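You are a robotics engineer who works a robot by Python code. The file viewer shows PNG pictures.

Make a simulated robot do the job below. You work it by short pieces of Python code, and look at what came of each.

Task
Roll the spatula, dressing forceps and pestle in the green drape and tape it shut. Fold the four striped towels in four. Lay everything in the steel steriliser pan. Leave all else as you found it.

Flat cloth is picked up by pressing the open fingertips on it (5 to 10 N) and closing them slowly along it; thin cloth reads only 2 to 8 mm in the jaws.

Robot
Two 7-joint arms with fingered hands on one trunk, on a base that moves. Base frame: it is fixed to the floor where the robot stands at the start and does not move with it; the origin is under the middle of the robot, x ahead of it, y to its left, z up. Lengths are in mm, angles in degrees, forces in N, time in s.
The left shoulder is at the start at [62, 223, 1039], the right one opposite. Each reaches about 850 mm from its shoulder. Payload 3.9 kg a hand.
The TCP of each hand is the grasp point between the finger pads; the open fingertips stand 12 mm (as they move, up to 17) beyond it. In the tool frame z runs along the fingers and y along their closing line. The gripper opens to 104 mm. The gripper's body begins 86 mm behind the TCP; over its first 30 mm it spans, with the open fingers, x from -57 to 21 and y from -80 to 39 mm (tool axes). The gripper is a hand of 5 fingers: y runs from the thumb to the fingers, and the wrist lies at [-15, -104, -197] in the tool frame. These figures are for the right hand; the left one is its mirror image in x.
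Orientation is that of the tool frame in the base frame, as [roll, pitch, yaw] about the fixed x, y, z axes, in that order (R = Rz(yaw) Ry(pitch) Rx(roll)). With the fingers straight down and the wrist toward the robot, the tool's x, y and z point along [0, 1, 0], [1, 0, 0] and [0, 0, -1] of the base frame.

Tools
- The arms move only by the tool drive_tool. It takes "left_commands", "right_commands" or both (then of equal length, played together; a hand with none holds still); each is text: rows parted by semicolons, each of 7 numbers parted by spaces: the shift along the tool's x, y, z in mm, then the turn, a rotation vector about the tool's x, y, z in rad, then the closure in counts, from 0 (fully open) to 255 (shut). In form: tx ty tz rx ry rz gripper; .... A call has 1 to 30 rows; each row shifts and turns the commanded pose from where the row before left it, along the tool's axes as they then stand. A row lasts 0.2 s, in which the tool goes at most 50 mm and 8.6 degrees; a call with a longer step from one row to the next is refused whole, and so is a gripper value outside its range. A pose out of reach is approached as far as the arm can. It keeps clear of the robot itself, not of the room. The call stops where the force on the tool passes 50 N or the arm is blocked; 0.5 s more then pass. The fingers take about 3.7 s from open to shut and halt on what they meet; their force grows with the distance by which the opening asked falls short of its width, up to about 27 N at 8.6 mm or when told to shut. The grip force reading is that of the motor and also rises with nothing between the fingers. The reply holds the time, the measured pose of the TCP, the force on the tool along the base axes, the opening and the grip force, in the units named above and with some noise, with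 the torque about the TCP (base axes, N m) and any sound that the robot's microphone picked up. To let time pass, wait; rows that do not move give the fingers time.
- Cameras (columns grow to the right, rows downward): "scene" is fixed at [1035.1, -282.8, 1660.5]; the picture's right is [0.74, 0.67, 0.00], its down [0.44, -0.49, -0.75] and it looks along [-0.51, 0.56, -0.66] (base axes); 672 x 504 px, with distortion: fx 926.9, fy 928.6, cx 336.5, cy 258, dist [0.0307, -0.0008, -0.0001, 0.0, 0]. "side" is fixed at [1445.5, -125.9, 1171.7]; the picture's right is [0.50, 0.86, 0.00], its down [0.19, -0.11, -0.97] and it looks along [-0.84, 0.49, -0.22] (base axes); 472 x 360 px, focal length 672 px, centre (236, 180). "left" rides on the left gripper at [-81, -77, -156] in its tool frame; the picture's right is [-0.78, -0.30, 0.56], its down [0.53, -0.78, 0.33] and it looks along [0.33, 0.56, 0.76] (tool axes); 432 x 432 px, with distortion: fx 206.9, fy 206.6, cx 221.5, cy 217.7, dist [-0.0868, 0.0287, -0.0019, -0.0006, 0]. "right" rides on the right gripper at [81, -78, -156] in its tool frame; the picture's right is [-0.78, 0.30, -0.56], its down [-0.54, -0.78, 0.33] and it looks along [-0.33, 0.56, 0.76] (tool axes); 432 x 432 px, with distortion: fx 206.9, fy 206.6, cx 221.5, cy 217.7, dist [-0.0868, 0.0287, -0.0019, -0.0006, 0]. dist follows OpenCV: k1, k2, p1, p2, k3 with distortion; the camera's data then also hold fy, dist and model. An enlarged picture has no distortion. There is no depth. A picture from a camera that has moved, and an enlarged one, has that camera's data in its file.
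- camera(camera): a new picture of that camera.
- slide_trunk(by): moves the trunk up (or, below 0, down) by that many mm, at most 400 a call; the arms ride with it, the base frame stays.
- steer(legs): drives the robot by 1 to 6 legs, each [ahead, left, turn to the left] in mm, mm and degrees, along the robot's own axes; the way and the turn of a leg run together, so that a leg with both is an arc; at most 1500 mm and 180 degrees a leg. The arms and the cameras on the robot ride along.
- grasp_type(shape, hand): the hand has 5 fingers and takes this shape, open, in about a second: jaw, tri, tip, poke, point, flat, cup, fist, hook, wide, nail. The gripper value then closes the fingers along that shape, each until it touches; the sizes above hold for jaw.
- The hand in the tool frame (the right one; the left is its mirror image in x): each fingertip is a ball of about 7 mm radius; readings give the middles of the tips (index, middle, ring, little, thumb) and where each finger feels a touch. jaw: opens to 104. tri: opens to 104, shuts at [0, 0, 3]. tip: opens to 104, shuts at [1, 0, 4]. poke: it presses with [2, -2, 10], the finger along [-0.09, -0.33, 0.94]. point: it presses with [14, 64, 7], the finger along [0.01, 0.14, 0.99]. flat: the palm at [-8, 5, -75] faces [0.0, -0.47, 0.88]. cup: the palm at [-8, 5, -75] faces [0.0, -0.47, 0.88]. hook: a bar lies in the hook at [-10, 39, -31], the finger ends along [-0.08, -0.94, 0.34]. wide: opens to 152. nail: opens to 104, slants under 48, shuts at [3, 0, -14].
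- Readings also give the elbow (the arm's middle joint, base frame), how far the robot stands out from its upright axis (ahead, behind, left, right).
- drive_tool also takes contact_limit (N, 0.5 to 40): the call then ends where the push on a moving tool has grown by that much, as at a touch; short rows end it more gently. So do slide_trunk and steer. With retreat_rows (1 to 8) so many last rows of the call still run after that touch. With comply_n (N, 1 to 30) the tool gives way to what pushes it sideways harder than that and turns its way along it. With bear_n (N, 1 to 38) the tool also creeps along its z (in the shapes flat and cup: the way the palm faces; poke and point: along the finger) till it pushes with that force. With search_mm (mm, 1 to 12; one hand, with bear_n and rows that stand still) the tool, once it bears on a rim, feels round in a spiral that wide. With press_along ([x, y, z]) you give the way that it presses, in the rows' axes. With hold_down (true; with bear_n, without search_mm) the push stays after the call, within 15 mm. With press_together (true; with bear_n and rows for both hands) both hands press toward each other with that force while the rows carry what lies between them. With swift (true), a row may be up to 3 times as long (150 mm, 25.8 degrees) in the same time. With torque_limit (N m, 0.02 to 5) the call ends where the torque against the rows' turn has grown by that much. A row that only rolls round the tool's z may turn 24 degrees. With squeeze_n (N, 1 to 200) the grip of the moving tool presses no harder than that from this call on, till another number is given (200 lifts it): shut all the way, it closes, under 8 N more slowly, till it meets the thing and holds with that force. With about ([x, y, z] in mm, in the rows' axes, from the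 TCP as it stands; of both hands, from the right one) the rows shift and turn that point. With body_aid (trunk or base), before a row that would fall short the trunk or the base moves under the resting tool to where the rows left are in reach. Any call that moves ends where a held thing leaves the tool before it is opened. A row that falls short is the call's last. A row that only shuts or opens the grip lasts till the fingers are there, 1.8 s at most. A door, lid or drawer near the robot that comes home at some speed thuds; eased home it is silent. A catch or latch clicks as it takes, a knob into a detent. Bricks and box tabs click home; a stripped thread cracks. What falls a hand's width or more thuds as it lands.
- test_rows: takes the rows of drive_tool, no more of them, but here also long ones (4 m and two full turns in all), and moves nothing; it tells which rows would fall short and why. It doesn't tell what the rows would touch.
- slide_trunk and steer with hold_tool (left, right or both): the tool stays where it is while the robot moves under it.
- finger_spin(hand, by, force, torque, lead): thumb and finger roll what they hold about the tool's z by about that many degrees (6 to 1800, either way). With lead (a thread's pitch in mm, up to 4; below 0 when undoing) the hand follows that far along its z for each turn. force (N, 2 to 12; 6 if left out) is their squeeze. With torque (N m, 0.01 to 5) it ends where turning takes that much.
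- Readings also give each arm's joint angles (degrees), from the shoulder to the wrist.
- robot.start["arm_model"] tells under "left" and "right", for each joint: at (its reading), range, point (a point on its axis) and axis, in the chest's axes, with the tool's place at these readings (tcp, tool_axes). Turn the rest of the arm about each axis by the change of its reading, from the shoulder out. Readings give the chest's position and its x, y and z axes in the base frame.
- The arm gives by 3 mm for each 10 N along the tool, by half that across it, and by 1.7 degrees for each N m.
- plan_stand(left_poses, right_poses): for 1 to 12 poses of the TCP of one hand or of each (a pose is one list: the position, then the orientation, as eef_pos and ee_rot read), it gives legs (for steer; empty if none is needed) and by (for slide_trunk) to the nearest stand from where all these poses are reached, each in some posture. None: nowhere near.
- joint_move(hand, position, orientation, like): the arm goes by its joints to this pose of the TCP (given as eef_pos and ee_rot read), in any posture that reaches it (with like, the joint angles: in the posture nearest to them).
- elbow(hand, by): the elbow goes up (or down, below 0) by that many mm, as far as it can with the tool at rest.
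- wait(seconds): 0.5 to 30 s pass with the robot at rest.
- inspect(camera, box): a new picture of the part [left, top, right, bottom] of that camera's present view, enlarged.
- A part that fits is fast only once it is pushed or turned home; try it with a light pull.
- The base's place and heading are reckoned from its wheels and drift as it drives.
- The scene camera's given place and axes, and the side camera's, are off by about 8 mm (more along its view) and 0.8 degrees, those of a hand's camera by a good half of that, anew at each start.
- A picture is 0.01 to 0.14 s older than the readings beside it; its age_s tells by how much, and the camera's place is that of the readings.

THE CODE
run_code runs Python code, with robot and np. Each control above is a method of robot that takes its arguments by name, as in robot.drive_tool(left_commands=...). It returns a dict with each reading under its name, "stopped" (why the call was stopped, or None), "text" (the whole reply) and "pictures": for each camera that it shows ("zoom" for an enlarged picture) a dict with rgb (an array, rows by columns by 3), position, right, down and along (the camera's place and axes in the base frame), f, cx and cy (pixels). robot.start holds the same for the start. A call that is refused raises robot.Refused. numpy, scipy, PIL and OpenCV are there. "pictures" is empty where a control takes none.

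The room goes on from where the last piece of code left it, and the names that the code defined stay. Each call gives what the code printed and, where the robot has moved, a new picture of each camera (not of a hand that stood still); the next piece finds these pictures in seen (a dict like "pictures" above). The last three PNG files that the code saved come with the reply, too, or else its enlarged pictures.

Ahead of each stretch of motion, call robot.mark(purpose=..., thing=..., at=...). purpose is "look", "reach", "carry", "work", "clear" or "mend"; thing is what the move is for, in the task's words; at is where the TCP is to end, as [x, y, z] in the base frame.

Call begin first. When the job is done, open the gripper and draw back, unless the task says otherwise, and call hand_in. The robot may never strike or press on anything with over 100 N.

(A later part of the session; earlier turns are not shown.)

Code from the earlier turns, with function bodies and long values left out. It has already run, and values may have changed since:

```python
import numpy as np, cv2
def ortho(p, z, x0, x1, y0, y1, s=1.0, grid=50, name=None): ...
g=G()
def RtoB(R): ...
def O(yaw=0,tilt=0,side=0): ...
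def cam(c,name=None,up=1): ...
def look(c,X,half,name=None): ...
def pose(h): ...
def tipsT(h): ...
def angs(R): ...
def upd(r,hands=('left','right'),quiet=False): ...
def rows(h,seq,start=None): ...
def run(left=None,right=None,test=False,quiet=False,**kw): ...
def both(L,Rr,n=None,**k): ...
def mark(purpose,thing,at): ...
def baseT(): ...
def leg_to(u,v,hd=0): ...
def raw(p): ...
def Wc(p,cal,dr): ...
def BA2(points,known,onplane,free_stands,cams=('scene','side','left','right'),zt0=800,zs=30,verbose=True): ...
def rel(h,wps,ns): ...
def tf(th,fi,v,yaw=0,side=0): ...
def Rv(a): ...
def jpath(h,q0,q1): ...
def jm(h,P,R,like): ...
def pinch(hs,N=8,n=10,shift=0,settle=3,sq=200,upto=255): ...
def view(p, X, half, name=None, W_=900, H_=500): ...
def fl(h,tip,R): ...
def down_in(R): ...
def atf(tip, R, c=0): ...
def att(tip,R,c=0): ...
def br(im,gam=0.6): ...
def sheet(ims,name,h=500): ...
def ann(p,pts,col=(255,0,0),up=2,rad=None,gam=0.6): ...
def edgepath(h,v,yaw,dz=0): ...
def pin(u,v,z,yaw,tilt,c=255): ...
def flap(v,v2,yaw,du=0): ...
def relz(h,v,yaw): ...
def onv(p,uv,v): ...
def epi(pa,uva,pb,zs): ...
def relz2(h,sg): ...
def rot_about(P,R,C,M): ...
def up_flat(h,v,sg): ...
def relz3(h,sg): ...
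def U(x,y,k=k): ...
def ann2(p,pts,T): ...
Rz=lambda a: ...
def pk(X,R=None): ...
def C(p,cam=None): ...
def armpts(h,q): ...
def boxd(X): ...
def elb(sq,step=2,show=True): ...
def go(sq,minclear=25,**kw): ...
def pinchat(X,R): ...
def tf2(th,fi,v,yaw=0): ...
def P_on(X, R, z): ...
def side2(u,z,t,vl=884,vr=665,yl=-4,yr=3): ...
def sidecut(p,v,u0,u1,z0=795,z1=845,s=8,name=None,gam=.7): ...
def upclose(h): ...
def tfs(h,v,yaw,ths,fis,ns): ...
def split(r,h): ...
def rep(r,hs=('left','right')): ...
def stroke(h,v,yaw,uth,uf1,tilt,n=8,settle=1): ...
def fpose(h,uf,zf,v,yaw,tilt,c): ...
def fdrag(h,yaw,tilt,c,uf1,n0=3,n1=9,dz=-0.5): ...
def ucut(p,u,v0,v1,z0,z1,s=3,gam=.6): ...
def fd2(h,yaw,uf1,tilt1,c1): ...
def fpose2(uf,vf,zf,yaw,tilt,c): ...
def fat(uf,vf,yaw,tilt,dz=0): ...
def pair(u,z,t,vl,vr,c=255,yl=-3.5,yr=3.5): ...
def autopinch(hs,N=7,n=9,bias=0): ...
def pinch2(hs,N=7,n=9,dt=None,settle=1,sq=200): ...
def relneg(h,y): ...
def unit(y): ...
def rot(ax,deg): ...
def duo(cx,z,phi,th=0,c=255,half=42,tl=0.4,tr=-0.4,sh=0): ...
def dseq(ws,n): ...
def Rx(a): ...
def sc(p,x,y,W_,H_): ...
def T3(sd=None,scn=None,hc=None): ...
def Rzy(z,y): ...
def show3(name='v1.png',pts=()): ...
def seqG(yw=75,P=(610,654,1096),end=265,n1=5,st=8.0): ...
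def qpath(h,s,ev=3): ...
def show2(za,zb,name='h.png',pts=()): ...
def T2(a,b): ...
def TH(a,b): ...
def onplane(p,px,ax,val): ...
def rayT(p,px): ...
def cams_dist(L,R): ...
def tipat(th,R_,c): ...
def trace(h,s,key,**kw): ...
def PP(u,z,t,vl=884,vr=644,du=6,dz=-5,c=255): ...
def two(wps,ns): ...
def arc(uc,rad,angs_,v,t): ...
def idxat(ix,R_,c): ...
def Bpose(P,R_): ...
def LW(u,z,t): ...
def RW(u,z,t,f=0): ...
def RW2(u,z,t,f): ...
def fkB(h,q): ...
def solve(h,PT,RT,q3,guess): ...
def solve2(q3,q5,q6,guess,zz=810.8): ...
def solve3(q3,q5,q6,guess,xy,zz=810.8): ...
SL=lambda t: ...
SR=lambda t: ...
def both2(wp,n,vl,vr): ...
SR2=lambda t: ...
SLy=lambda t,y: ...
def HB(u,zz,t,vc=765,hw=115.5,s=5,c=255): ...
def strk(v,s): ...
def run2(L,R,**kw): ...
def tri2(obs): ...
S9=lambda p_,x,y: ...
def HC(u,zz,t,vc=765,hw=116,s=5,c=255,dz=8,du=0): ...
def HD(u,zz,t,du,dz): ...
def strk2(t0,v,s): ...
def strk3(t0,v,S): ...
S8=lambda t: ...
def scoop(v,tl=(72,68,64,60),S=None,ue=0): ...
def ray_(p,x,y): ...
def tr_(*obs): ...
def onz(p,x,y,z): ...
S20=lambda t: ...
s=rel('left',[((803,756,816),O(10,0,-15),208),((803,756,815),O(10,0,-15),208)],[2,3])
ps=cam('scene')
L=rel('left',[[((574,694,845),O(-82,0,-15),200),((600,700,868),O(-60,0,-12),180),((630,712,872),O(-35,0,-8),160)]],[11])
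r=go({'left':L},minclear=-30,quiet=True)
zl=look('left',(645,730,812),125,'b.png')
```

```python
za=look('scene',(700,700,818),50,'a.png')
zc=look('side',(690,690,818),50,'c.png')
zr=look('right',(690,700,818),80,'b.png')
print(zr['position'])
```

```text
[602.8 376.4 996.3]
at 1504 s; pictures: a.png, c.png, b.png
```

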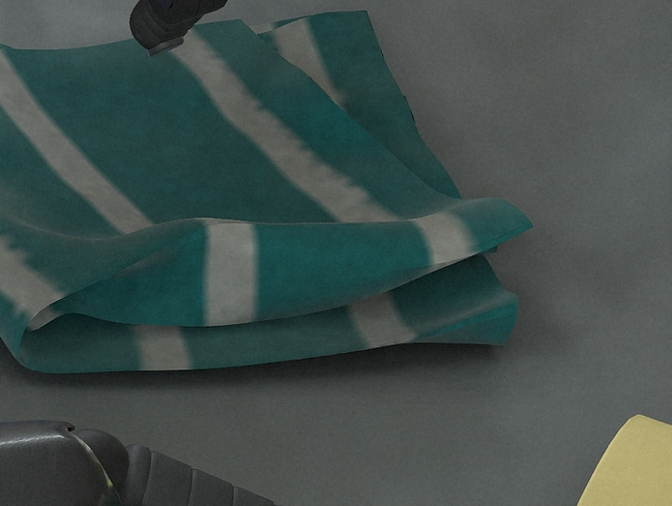

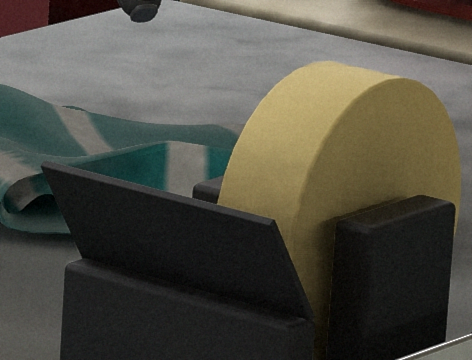

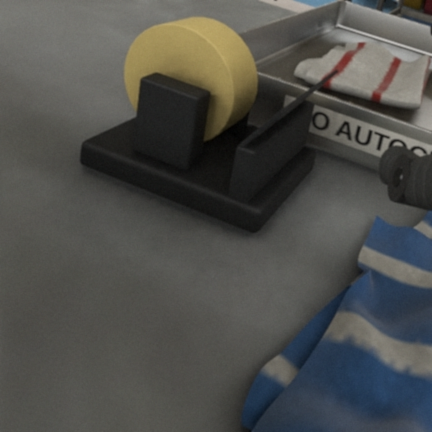

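```python
print('ridge s1',tr_((za,232,220),(zc,187,143),(zl,203,103)),tr_((za,232,220),(zl,203,103)))
print('lower fold s1',tr_((za,165,362),(zl,238,78)))
for z in (815,822,830): print(z,'s2',onz(za,440,213,z),'corner',onz(za,533,228,z),'ridge end',onz(za,500,198,z))
print('lower corner',onz(za,515,320,808),onz(za,505,345,803),'L1 corner',onz(za,240,20,810),'L2',onz(za,368,11,808))
print(tipsT('left')[[0,4]])
```

```text
ridge s1 (array([679., 678., 832.]), np.float64(1.4)) (array([678., 678., 834.]), np.float64(0.1))
lower fold s1 (array([679., 646., 810.]), np.float64(1.5))
815 s2 [715. 735. 815.] corner [737. 741. 815.] ridge end [726. 749. 815.]
822 s2 [717. 725. 822.] corner [739. 731. 822.] ridge end [728. 739. 822.]
830 s2 [720. 714. 830.] corner [742. 720. 830.] ridge end [730. 728. 830.]
lower corner [745. 711. 808.] [745. 707. 803.] L1 corner [637. 796. 810.] L2 [664. 821. 808.]
[[652.2 695.7 868.3]
 [608.  726.7 869.2]]
at 1504 s; pictures: none, as the robot has not moved
```

```python
R48=O(-48,0,-8)
L=rel('left',[[idxat((675,712,850),O(-44,0,-8),165),idxat((683,715,823),R48,170)],[idxat((705,691,820),R48,170),idxat((722,672,818),R48,170)]],[7,7])
r=go({'left':L},minclear=-30,quiet=True); print(r['stopped']); rep(r,('left',))
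za=look('scene',(665,715,812),85,'a.png')
zl=look('left',(655,720,812),125,'b.png')
ortho(zl,812,550,780,600,830,s=4,grid=20,name='o1.png')
```

```text
left arm clearance 129 at row 13 [ 544. 1072.  995.] | end elbow [ 544. 1072.  995.] q [ 54.  41. -70. 117.  53. -59.  26.] ikerr 0.0
None
left [[722.0, 671.5, 817.4], [716.0, 702.7, 867.4], [726.2, 716.0, 873.8], [690.4, 707.8, 818.6]] Nt,Nf [ 2.6 -1.8] [0.03, 0.08, -0.05] [0.4, 0.3, 0.8] c 170
at 1507 s; pictures: scene, left, side, a.png, b.png, o1.png
```

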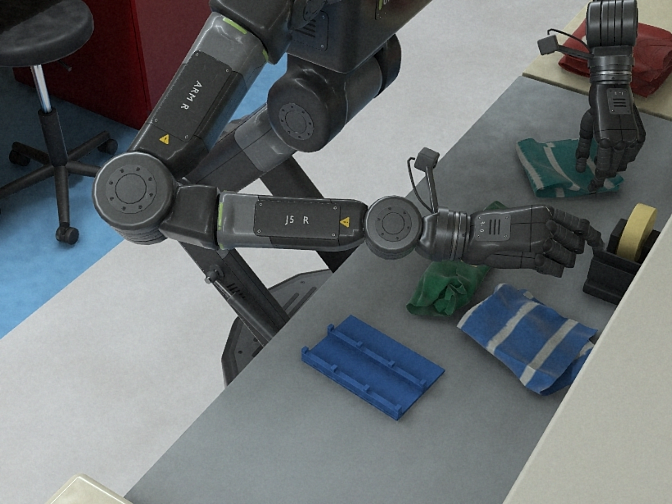

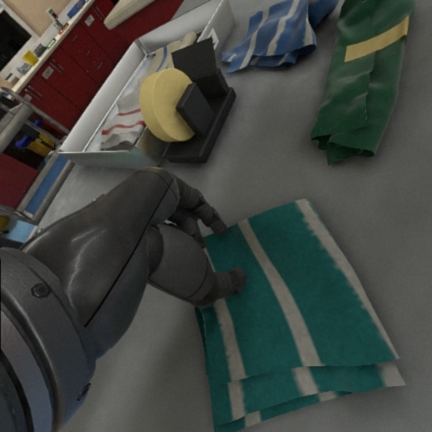

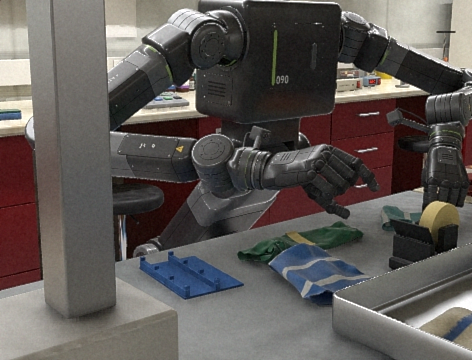

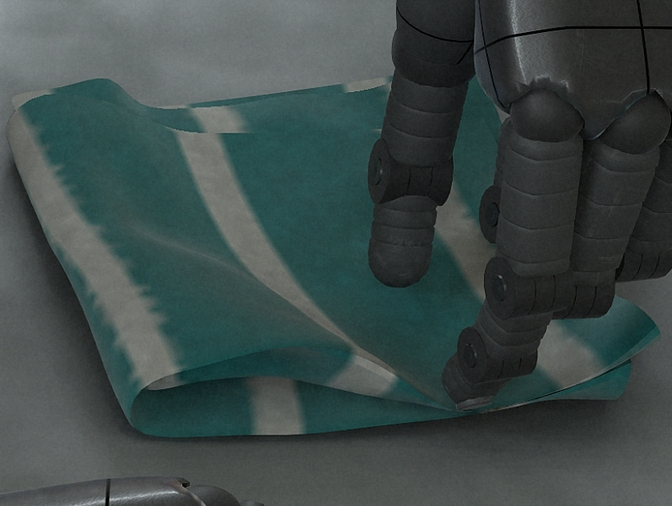

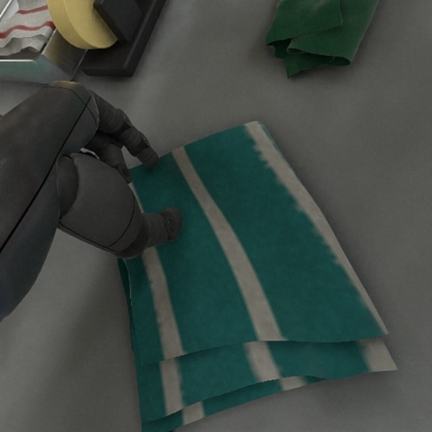

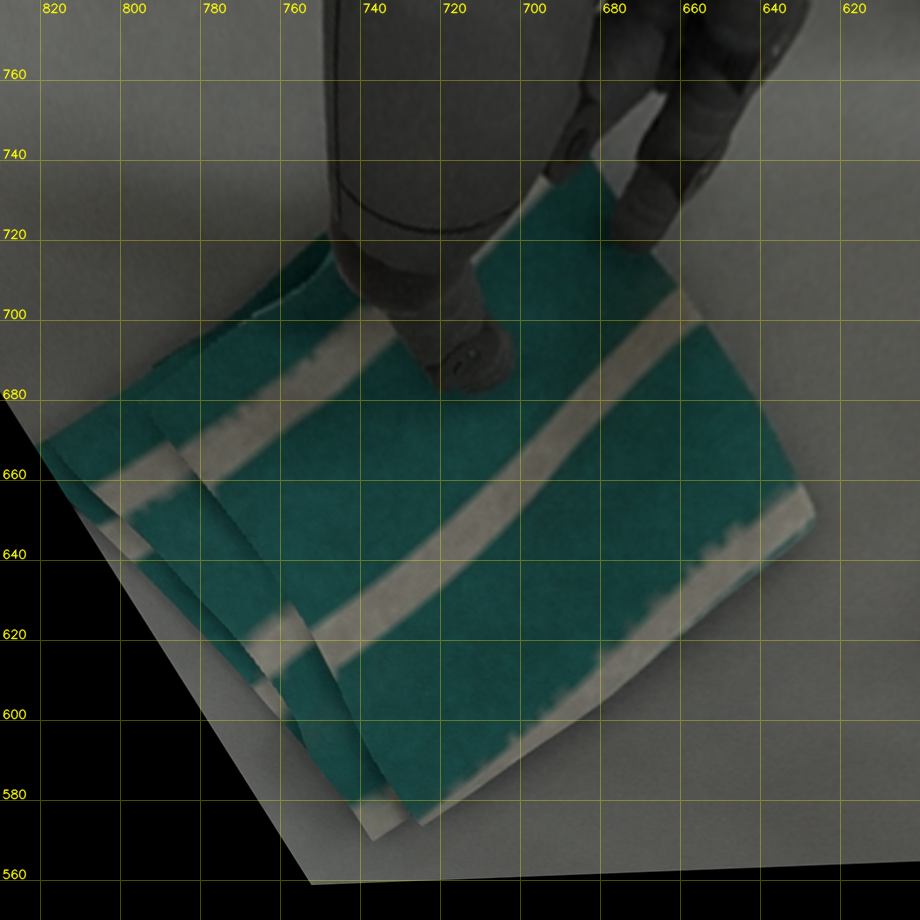

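```python
R54=O(-54,0,-15); pa=[float(x) for x in R54.T@np.array([0,0,-1.])]; print(pa)
mark('reach','teal towel',(659,716,815))
L=rel('left',[[((708,688,840),O(-49,0,-10),170),((680,705,846),O(-52,0,-13),170),((659,716,826),R54,170)]],[9])
r=go({'left':L},minclear=-30,quiet=True)
s=rel('left',[((659,716,816),R54,170)]*2,[2,4])
r=run(left=s,bear_n=6,press_along=pa,quiet=True); rep(r,('left',))
if r['left_wrist_force'][2]>4:
    mark('carry','teal towel',(511,690,815))
    z=pose('left')[0][2]
    sl=rel('left',[[((610,705,z),O(-78,0,-15),170)]],[8])
    r=run(left=sl,bear_n=6,press_along=pa,quiet=True); rep(r,('left',)); print(r['stopped'])
za=look('scene',(610,700,812),95,'a.png')
```

```text
[0.25881904510252074, 0.0, 0.9659258262890682]
left arm clearance 133 at row 0 [ 548. 1072.  999.] | end elbow [ 509. 1106.  999.] q [ 49.  49. -66. 122.  66. -55.  15.] ikerr 0.0
left [[672.1, 695.5, 811.3], [674.2, 731.2, 858.5], [686.2, 743.8, 862.7], [644.5, 735.0, 812.0]] Nt,Nf [ 5.  -3.3] [0.12, 0.1, -0.05] [0.5, 1.0, 4.7] c 170
left [[614.4, 681.4, 811.5], [629.9, 712.2, 858.5], [646.0, 718.8, 862.8], [604.1, 730.4, 811.9]] Nt,Nf [ 5.6 -1.7] [0.17, 0.02, -0.05] [1.1, 0.0, 3.9] c 170
None
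at 1513 s; pictures: scene, left, side, a.png
```

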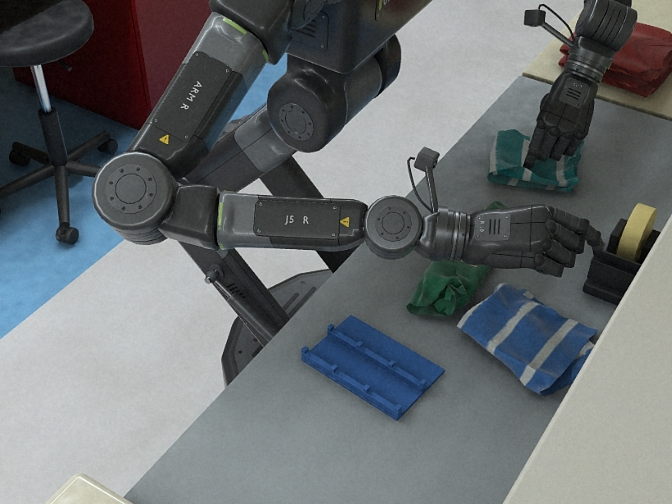

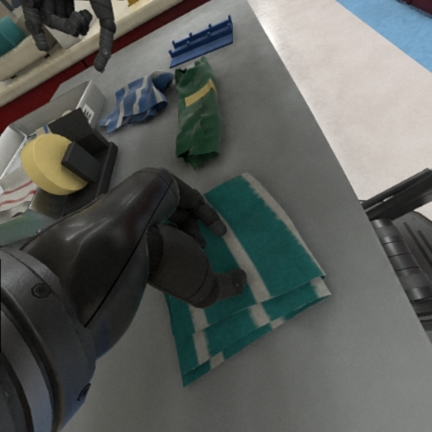

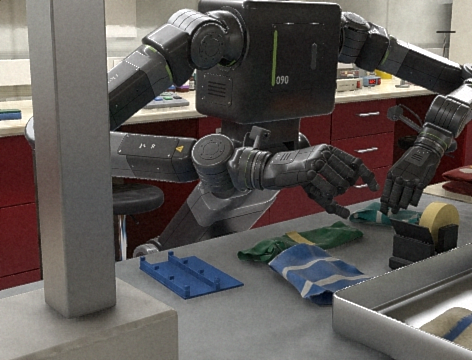

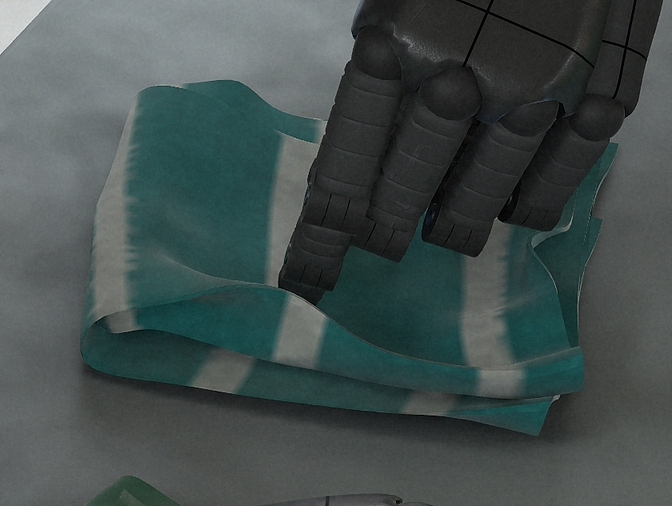

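```python
zl=look('left',(590,700,812),125,'b.png')
ortho(zl,812,500,720,590,810,s=4,grid=20,name='o2.png')
z=pose('left')[0][2]
sl=rel('left',[[((560,697,z),O(-88,0,-15),170),((513,692,z),O(-90,0,-15),170)]],[12])
r=go({'left':sl},minclear=-30,bear_n=6,press_along=pa,quiet=True); rep(r,('left',)); print(r['stopped'])
ps=cam('scene'); ortho(ps,810,400,670,560,830,s=3,grid=25,name='o1.png')
zl=look('left',(500,690,812),125,'b.png')
ortho(zl,812,420,640,580,800,s=4,grid=20,name='o3.png')
```

```text
left arm clearance 117 at row 11 [ 513. 1092.  983.] | end elbow [ 513. 1092.  983.] q [ 47.  45. -75. 132.  74. -61.  -9.] ikerr 0.0
left [[511.5, 674.2, 810.8], [533.6, 695.8, 860.3], [552.4, 697.3, 862.3], [512.8, 708.4, 812.3]] Nt,Nf [ 8.3 -0.4] [0.14, 0.02, -0.05] [2.3, 0.3, 7.9] c 170
None
at 1516 s; pictures: scene, left, side, o1.png, b.png, o3.png
```

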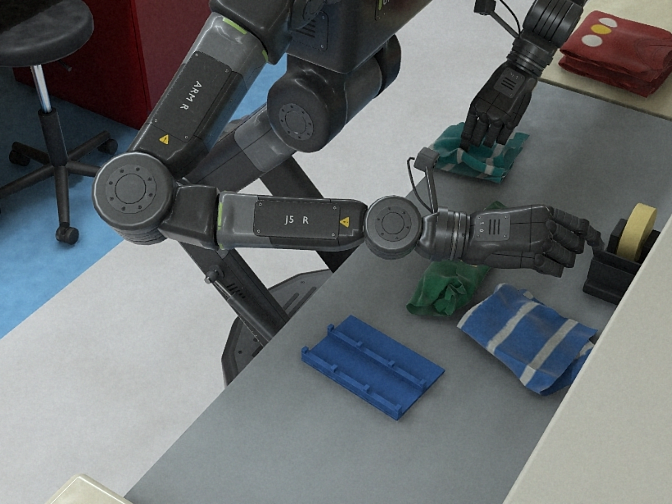

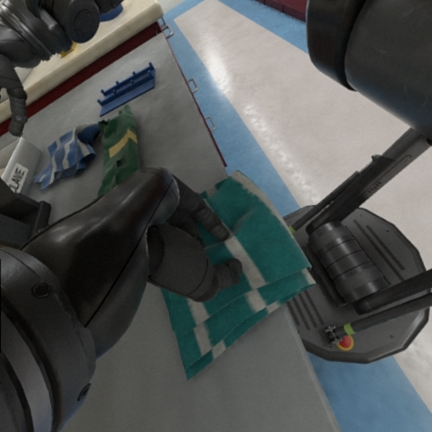

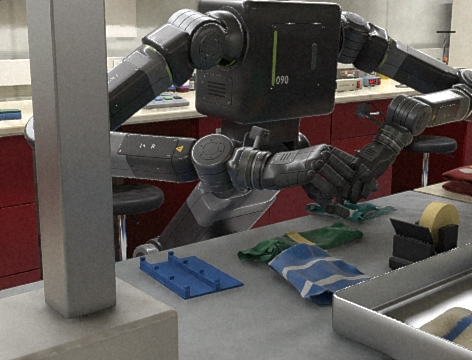

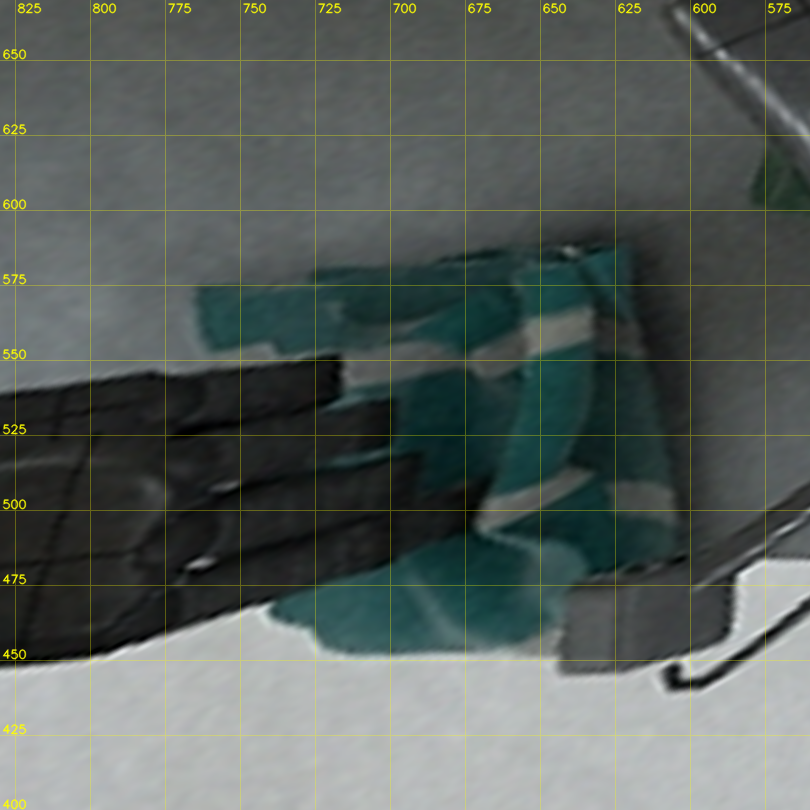

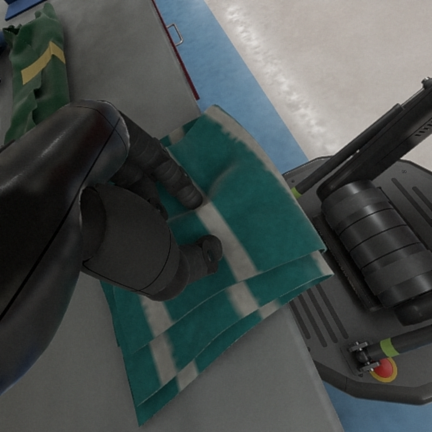

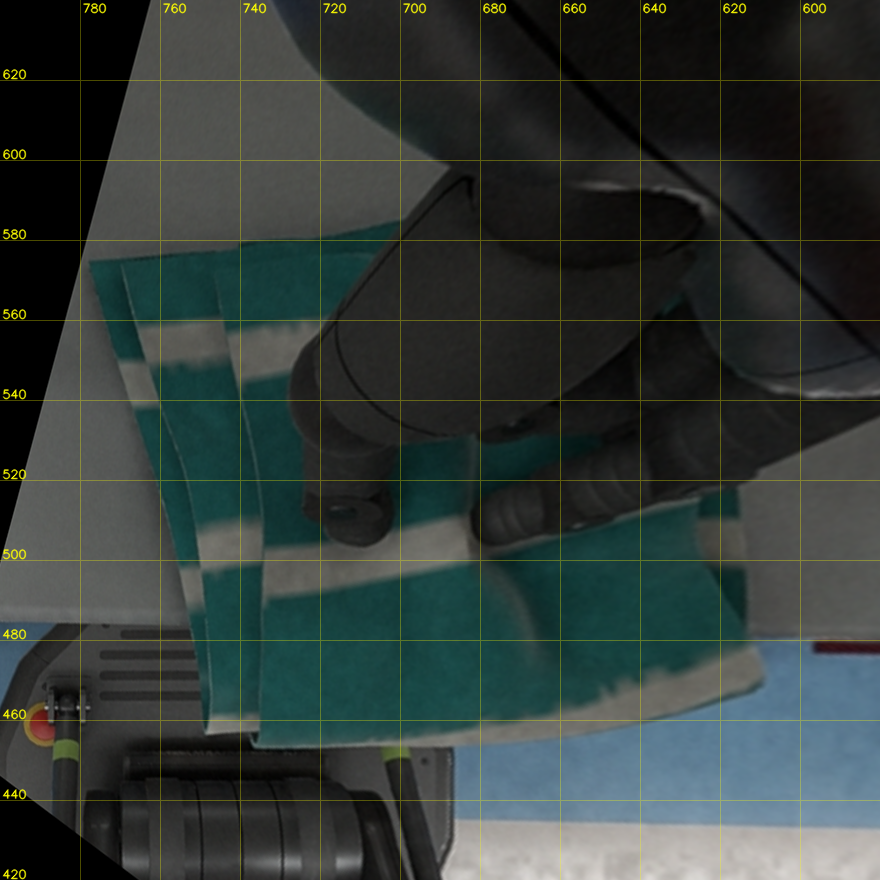

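```python
z=pose('left')[0][2]
sl=rel('left',[((509,692,z),O(-95,0,-15),160)],[4])
r=go({'left':sl},minclear=-30,bear_n=6,press_along=pa,quiet=True); rep(r,('left',)); print(r['stopped'])
mark('clear','teal towel',(590,790,900))
L=rel('left',[((510,692,842),O(-95,0,-15),160),[((560,730,885),O(-75,8,-18),150),((680,770,925),O(-30,28,-26),130),((775,775,925),SL(45),115)]],[2,14])
R=rel('right',[(*pose('right'),115),[((780,470,965),SR(45),115),((775,545,975),SR(45),115)]],[4,12])
print(cams_dist(L,R))
print(elb({'left':L})); print(robot.test_rows(left_commands=rows('left',L))['text'][:300])
```

```text
left arm clearance 117 at row 0 [ 514. 1090.  983.] | end elbow [ 521. 1086.  985.] q [ 49.  44. -77. 131.  78. -62. -13.] ikerr 0.0
left [[505.4, 663.1, 809.9], [529.7, 693.1, 857.0], [547.4, 695.5, 861.5], [508.5, 719.5, 811.5]] Nt,Nf [ 7.2 -0.2] [0.2, 0.05, -0.05] [0.7, -1.6, 7.0] c 160
None
263.0
left arm clearance 77 at row 15 [ 432. 1012.  917.] | end elbow [ 354. 1071.  894.] q [  2.  39. -22. 128.  -1. -24.  58.] ikerr 0.0
76.87867682059914
every row is in reach
left fingertips at the last pose, as now bent (base frame): [[654.0, 884.0, 933.0], [604.0, 913.0, 944.0], [600.0, 930.0, 942.0], [598.0, 943.0, 940.0], [624.0, 879.0, 905.0]]
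at 1518 s; pictures: scene, left, side
```

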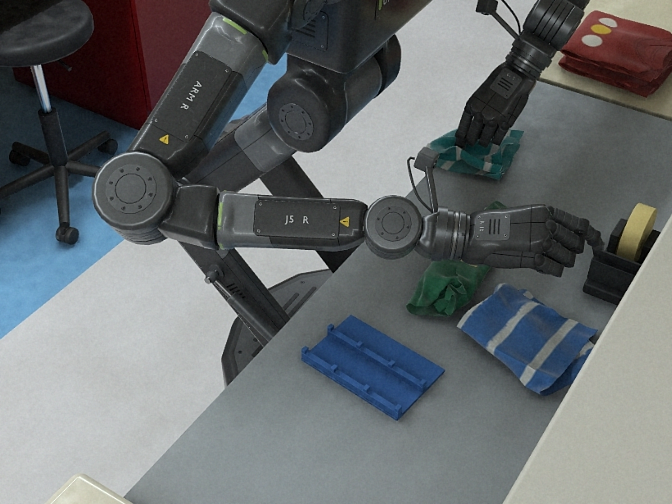

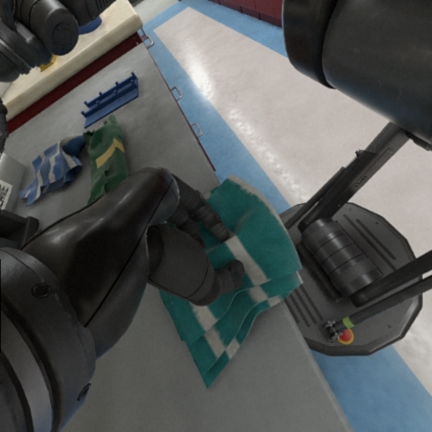

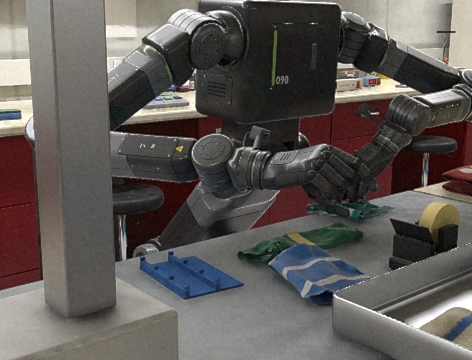

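```python
mark('clear','teal towel',(600,745,895))
L=rel('left',[((510,692,842),O(-95,0,-15),160),[((545,715,880),O(-82,6,-17),150),((600,745,895),O(-58,16,-22),130)]],[2,8])
r=go({'left':L},minclear=-30,quiet=True); print(r['stopped'])
mark('reach','teal towel',(445,730,807))
r=robot.steer(legs=[leg_to(141,682,0)]); upd(r); print(r['stopped'],baseT())
ps=cam('scene'); ortho(ps,810,400,670,560,830,s=3,grid=25,name='o1.png')
za=look('scene',(510,690,812),85,'a.png')
zl=look('left',(510,690,812),125,'b.png')
```

```text
left arm clearance 128 at row 0 [ 527. 1087.  994.] | end elbow [ 410. 1156. 1006.] q [ 23.  62. -37. 134.  89. -46.  -8.] ikerr 0.0
None
t 1523.5 stopped: None
  left [429.1 774.7 891.3] ang [-57.7  15.8 -22.1] F [ 0.4 -0.2  0.7] open 50.5 ff 0.0 q [55, 71, -75, 134, 94, -30, -8]
  right [604.5 420.1 927.1] ang [-0.  44.7 31.8] F [1.1 1.8 1.5] open 55.2 ff 0.0 q [-12, 59, -3, 121, 5, -4, 71]
   stops so far 1
None (array([141.8, 676.9]), np.float64(-0.10169554643485507))
at 1524 s; pictures: scene, right, left, side, o1.png, a.png, b.png
```

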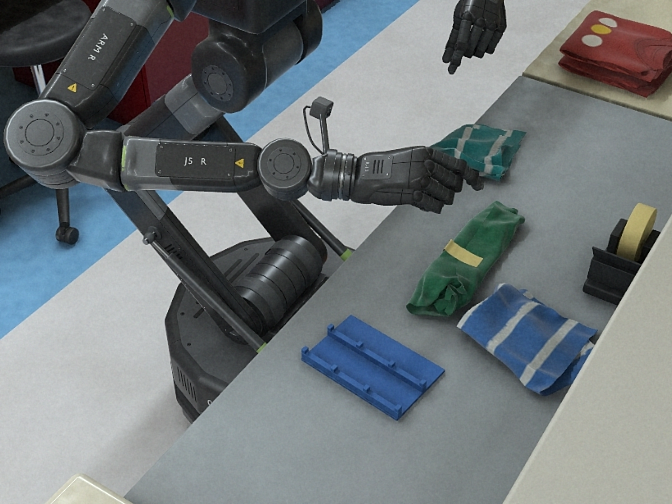

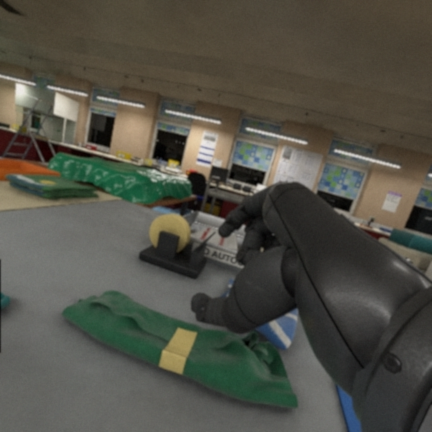

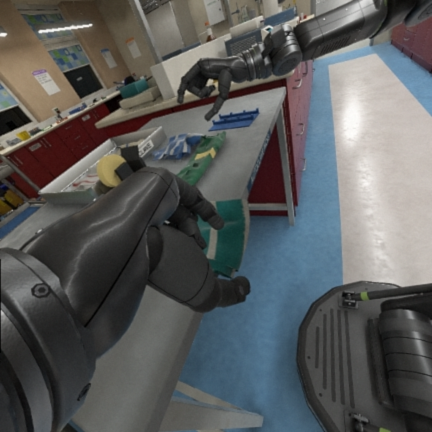

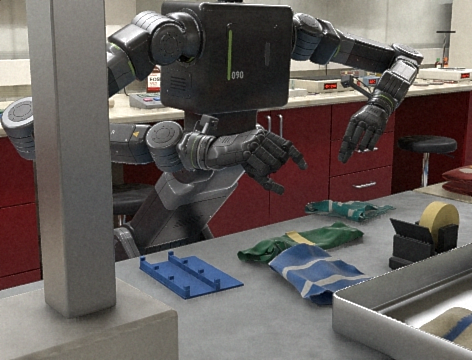

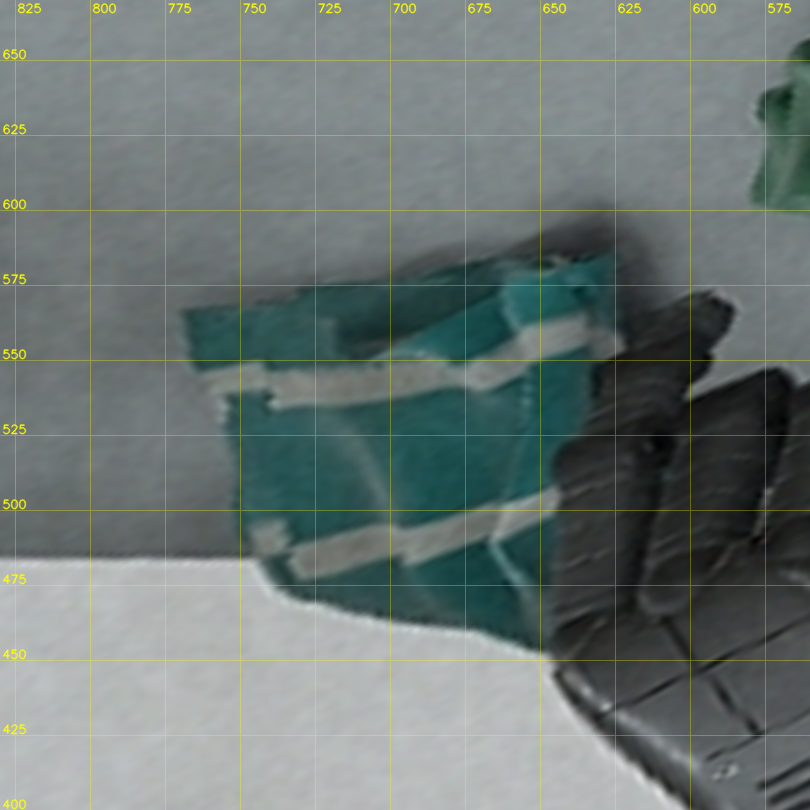

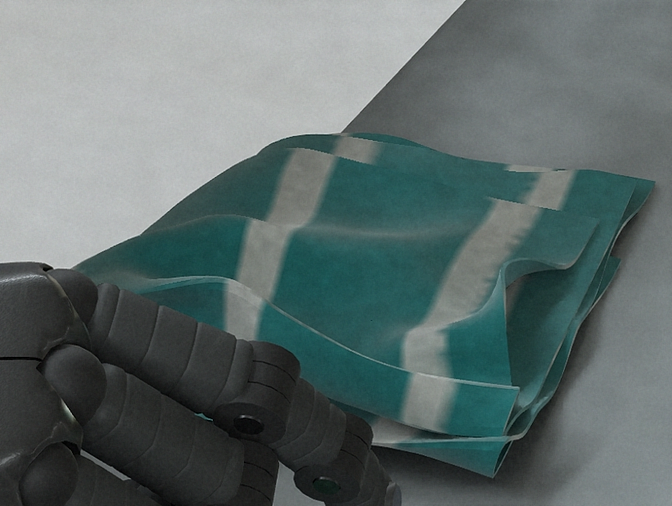

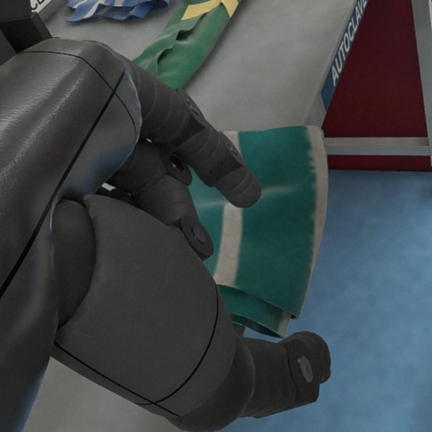

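```python
L=rel('left',[[((412,775,865),O(-32,38,-27),115),((408,745,822),O(-8,62,-31),100),tipat((412,722,760),SL(72),100)]],[18])
R=rel('right',[[((520,490,915),SR(52),110),((440,570,865),SR(64),100),tipat((412,632,765),SR(72),100)]],[18])
print(cams_dist(L,R))
r=go({'left':L,'right':R},minclear=-30,quiet=True); print(r['stopped']); rep(r,('left','right'))
za=look('left',(462,685,800),75,'a.png')
zb=look('right',(462,685,800),75,'b.png')
zc=look('scene',(500,680,805),85,'c.png')
```

```text
121.0
left arm clearance 168 at row 6 [320. 963. 947.] | end elbow [ 118. 1083.  885.] q [ -9.  37. -61. 105.  48.  57. -31.] ikerr 0.0
right arm clearance 129 at row 0 [412. 308. 966.] | end elbow [121. 267. 885.] q [ -9.  38. -61. 106.  49.  57. -33.] ikerr 0.1
None
left [[436.2, 721.2, 831.3], [386.2, 756.0, 804.6], [386.6, 773.9, 800.7], [411.2, 721.8, 758.6]] Nt,Nf [-31.9  32.1] [0.02, 0.01, -0.02] [0.5, -0.1, 0.2] c 100
right [[438.6, 631.8, 836.5], [388.4, 596.7, 808.8], [388.6, 578.7, 805.2], [413.8, 631.2, 763.9]] Nt,Nf [-518.5  520.4] [-0.12, 0.18, -0.22] [1.0, 2.6, 1.9] c 100
at 1528 s; pictures: scene, right, left, side, a.png, b.png, c.png
```

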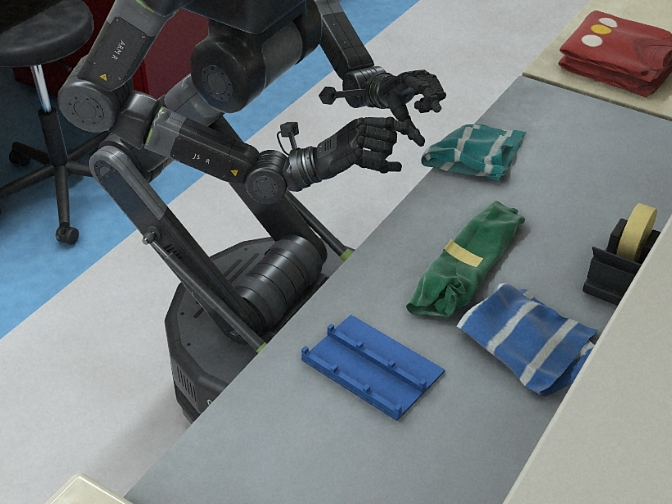

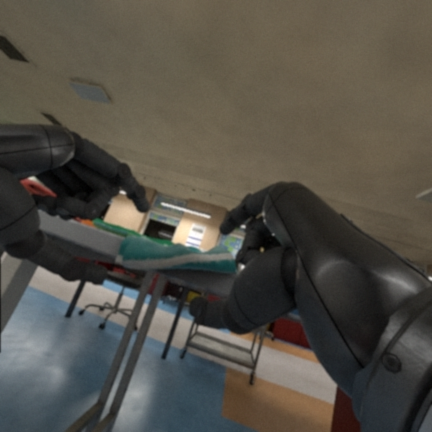

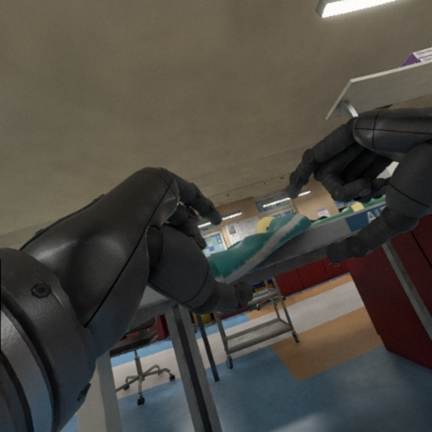

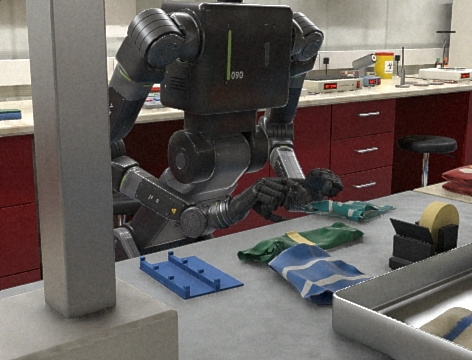

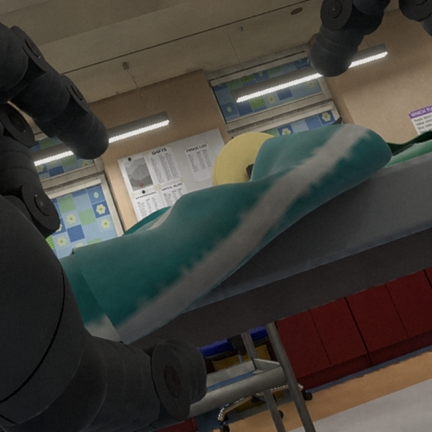

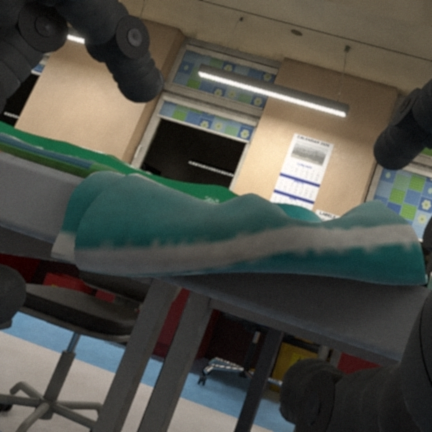

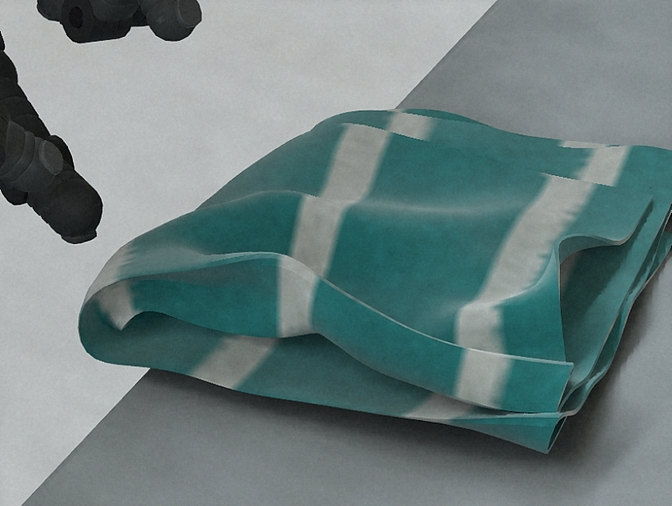

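```python
print('L bottom',tr_((za,122,343),(zb,80,268)))
print('L stripe top',tr_((za,112,325),(zb,77,250)))
print('R end stripe',tr_((za,352,128),(zb,412,230),(zc,82,305)),tr_((za,352,128),(zb,412,230)))
print('R end bottom',tr_((za,388,160),(zb,425,283)))
print('hump',tr_((za,190,196),(zb,247,195)),'ridge',tr_((za,270,138),(zb,372,203)))
print(g.st['left_joint angles'],g.st['right_joint angles'])
```

```text
L bottom (array([468., 729., 766.]), np.float64(0.6))
L stripe top (array([463., 731., 773.]), np.float64(1.1))
R end stripe (array([458., 619., 812.]), np.float64(4.7)) (array([471., 618., 814.]), np.float64(0.2))
R end bottom (array([474., 608., 798.]), np.float64(0.6))
hump (array([484., 685., 810.]), np.float64(0.3)) ridge (array([503., 638., 826.]), np.float64(1.4))
[-31.0, 15.8, -26.0, 105.3, 2.7, 43.0, 4.6] [-34.4, 8.6, -17.8, 106.3, -12.7, 43.3, 18.4]
at 1528 s; pictures: none, as the robot has not moved
```

```python
R=rel('right',[[tipat((440,633,769),SR(72),105),tipat((469,633,774),SR(71),120),tipat((471,633,790),SR(68),160),tipat((471.5,633,800),SR(64),195)],tipat((472.5,633,803),SR(61),235),(*tipat((472.5,633,803),SR(61),240)[:2],255)],[11,3,1]); R+=[R[-1]]*2
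L=rel('left',[[tipat((425,705,759),SL(72),100),tipat((440,698,759),SL(72),100)],tipat((440,698,759),SL(72),100)],[11,6])
print(cams_dist(L,R))
r=go({'left':L,'right':R},minclear=-30,squeeze_n=12,quiet=True); print(r['stopped']); rep(r,('left','right')); print(g.st['right_opening'],g.st['right_finger_force'])
za=look('left',(462,685,800),75,'a.png')
zb=look('right',(462,685,800),75,'b.png')
zc=look('scene',(500,680,805),85,'c.png')
```

```text
111.0
left arm clearance 165 at row 14 [266. 817. 746.] | end elbow [ 130. 1059.  868.] q [ -6.  32. -60. 102.  49.  53. -31.] ikerr 0.0
right arm clearance 138 at row 4 [293. 514. 768.] | end elbow [143. 261. 886.] q [ -5.  39. -57. 114.  70.  43. -41.] ikerr 0.0
None
left [[464.3, 698.1, 830.9], [414.5, 732.7, 803.7], [415.0, 750.6, 799.7], [439.8, 698.2, 758.0]] Nt,Nf [-70.4  70.9] [0.05, 0.03, -0.05] [0.4, 0.3, 0.4] c 100
right [[480.6, 633.0, 818.3], [435.5, 592.8, 830.9], [435.1, 574.7, 829.7], [471.8, 632.5, 804.4]] Nt,Nf [-15.4  17.4] [-0.19, 0.22, -0.2] [0.8, 2.2, 2.0] c 255
8.7 12.2
at 1532 s; pictures: scene, right, left, side, a.png, b.png, c.png
```

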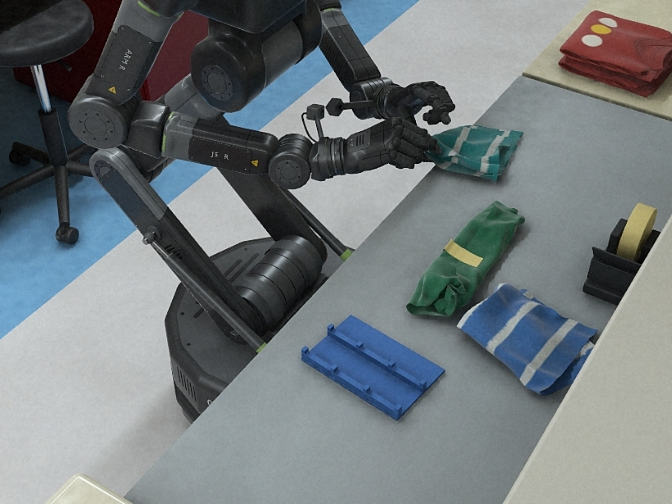

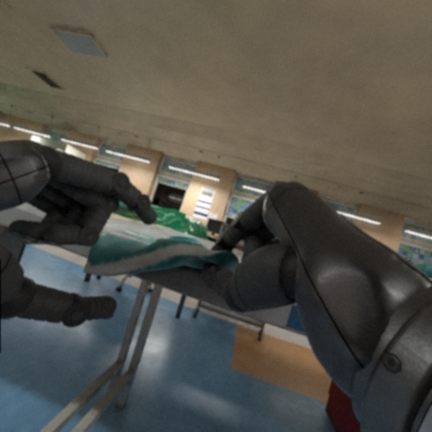

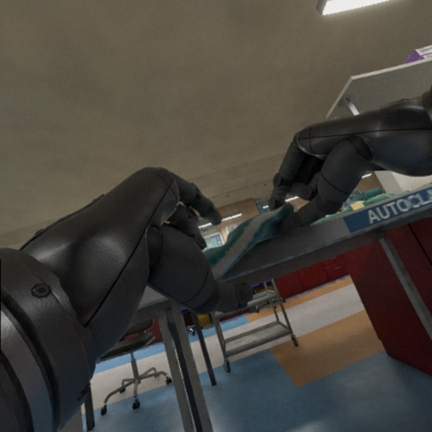

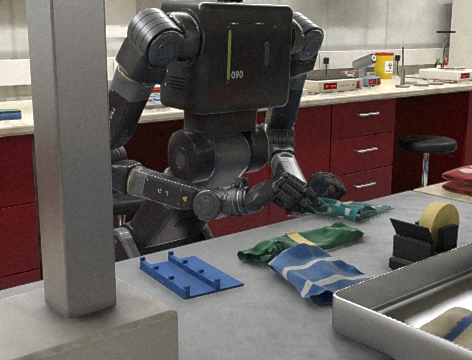

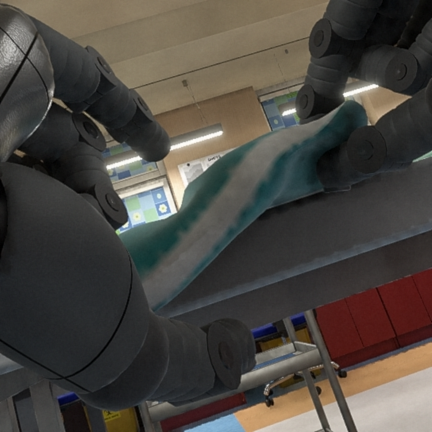

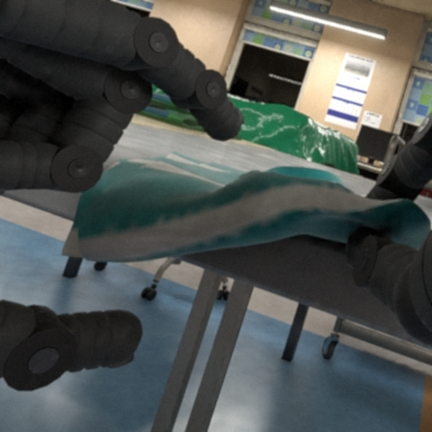

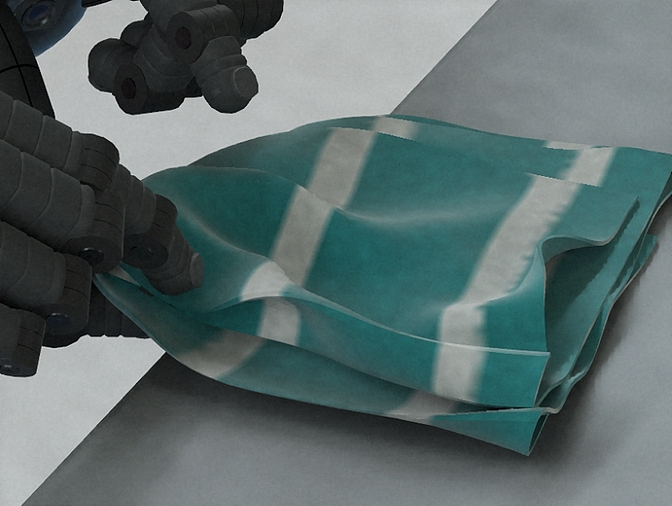

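```python
L=rel('left',[[tipat((466,698,763),SL(72),105),tipat((471,701,780),SL(70),130),tipat((471.5,711,794),SL(67),165),tipat((472,720,800),SL(64),190)]],[11])
r=go({'left':L},minclear=-30,quiet=True); print(r['stopped']); rep(r,('left',))
zb=look('right',(468,705,808),55,'b.png')
zc=look('scene',(490,700,805),75,'c.png')
za=look('left',(468,700,805),60,'a.png')
```

```text
left arm clearance 137 at row 4 [294. 821. 771.] | end elbow [ 143. 1088.  886.] q [ -4.  38. -57. 112.  66.  44. -39.] ikerr 0.0
None
left [[488.1, 719.0, 832.9], [445.3, 754.9, 831.3], [445.5, 772.4, 827.2], [472.8, 719.9, 803.2]] Nt,Nf [-1.1  1.5] [0.05, 0.02, -0.03] [0.6, -0.1, 0.4] c 190
at 1535 s; pictures: scene, left, side, b.png, c.png, a.png
```

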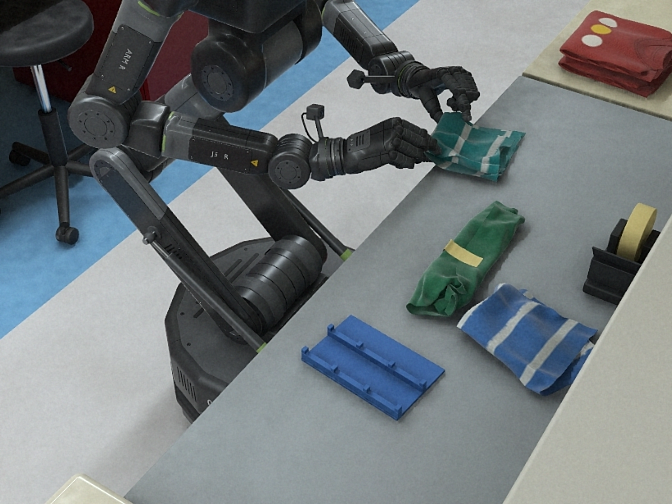

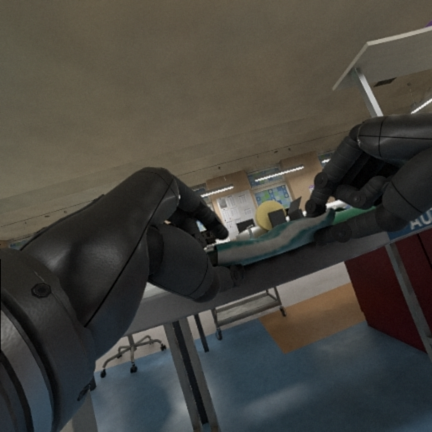

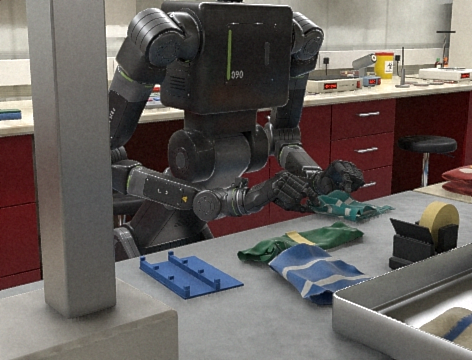

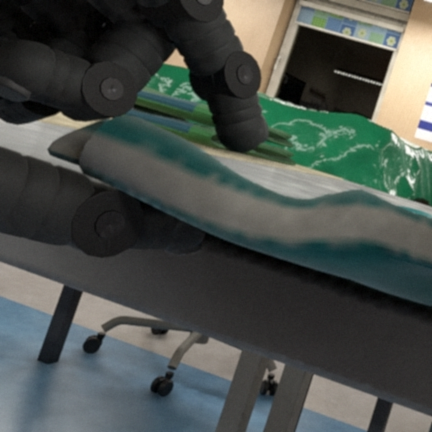

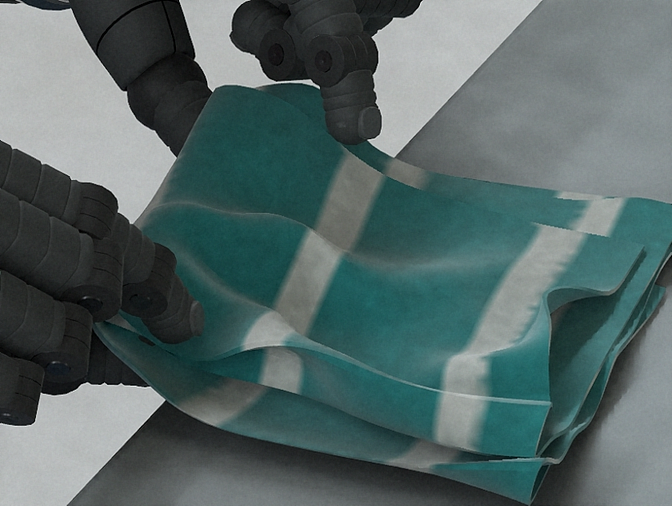

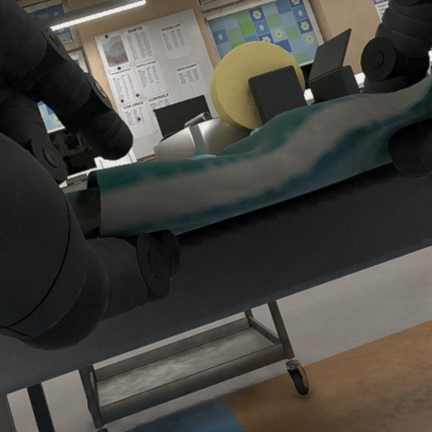

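```python
L=rel('left',[tipat((469,717,803),SL(61),235),(*tipat((469,717,803),SL(61),240)[:2],255)],[3,1]); L+=[L[-1]]*2
r=run(left=L,squeeze_n=12,quiet=True); print(r['stopped']); rep(r,('left','right')); print(g.st['left_opening'],g.st['left_finger_force'],g.st['right_opening'],g.st['right_finger_force'])
zb=look('right',(468,705,808),55,'b.png')
zc=look('scene',(490,690,805),75,'c.png')
print(pose('left')[0],pose('right')[0])
```

```text
None
left [[477.3, 715.0, 819.5], [431.9, 756.8, 832.4], [432.5, 773.3, 828.3], [468.1, 716.9, 805.5]] Nt,Nf [-1.8  2.3] [0.04, 0.04, -0.04] [0.7, 0.0, 0.4] c 255
right [[480.6, 633.3, 818.3], [435.0, 592.9, 830.5], [435.8, 574.5, 830.7], [471.7, 633.1, 804.9]] Nt,Nf [-14.4  16.4] [-0.17, 0.21, -0.24] [0.8, 2.4, 1.9] c 255
5.7 11.8 7.8 12.2
[471.7 718.7 813.5] [474.9 630.8 812.4]
at 1537 s; pictures: scene, left, side, b.png, c.png
```

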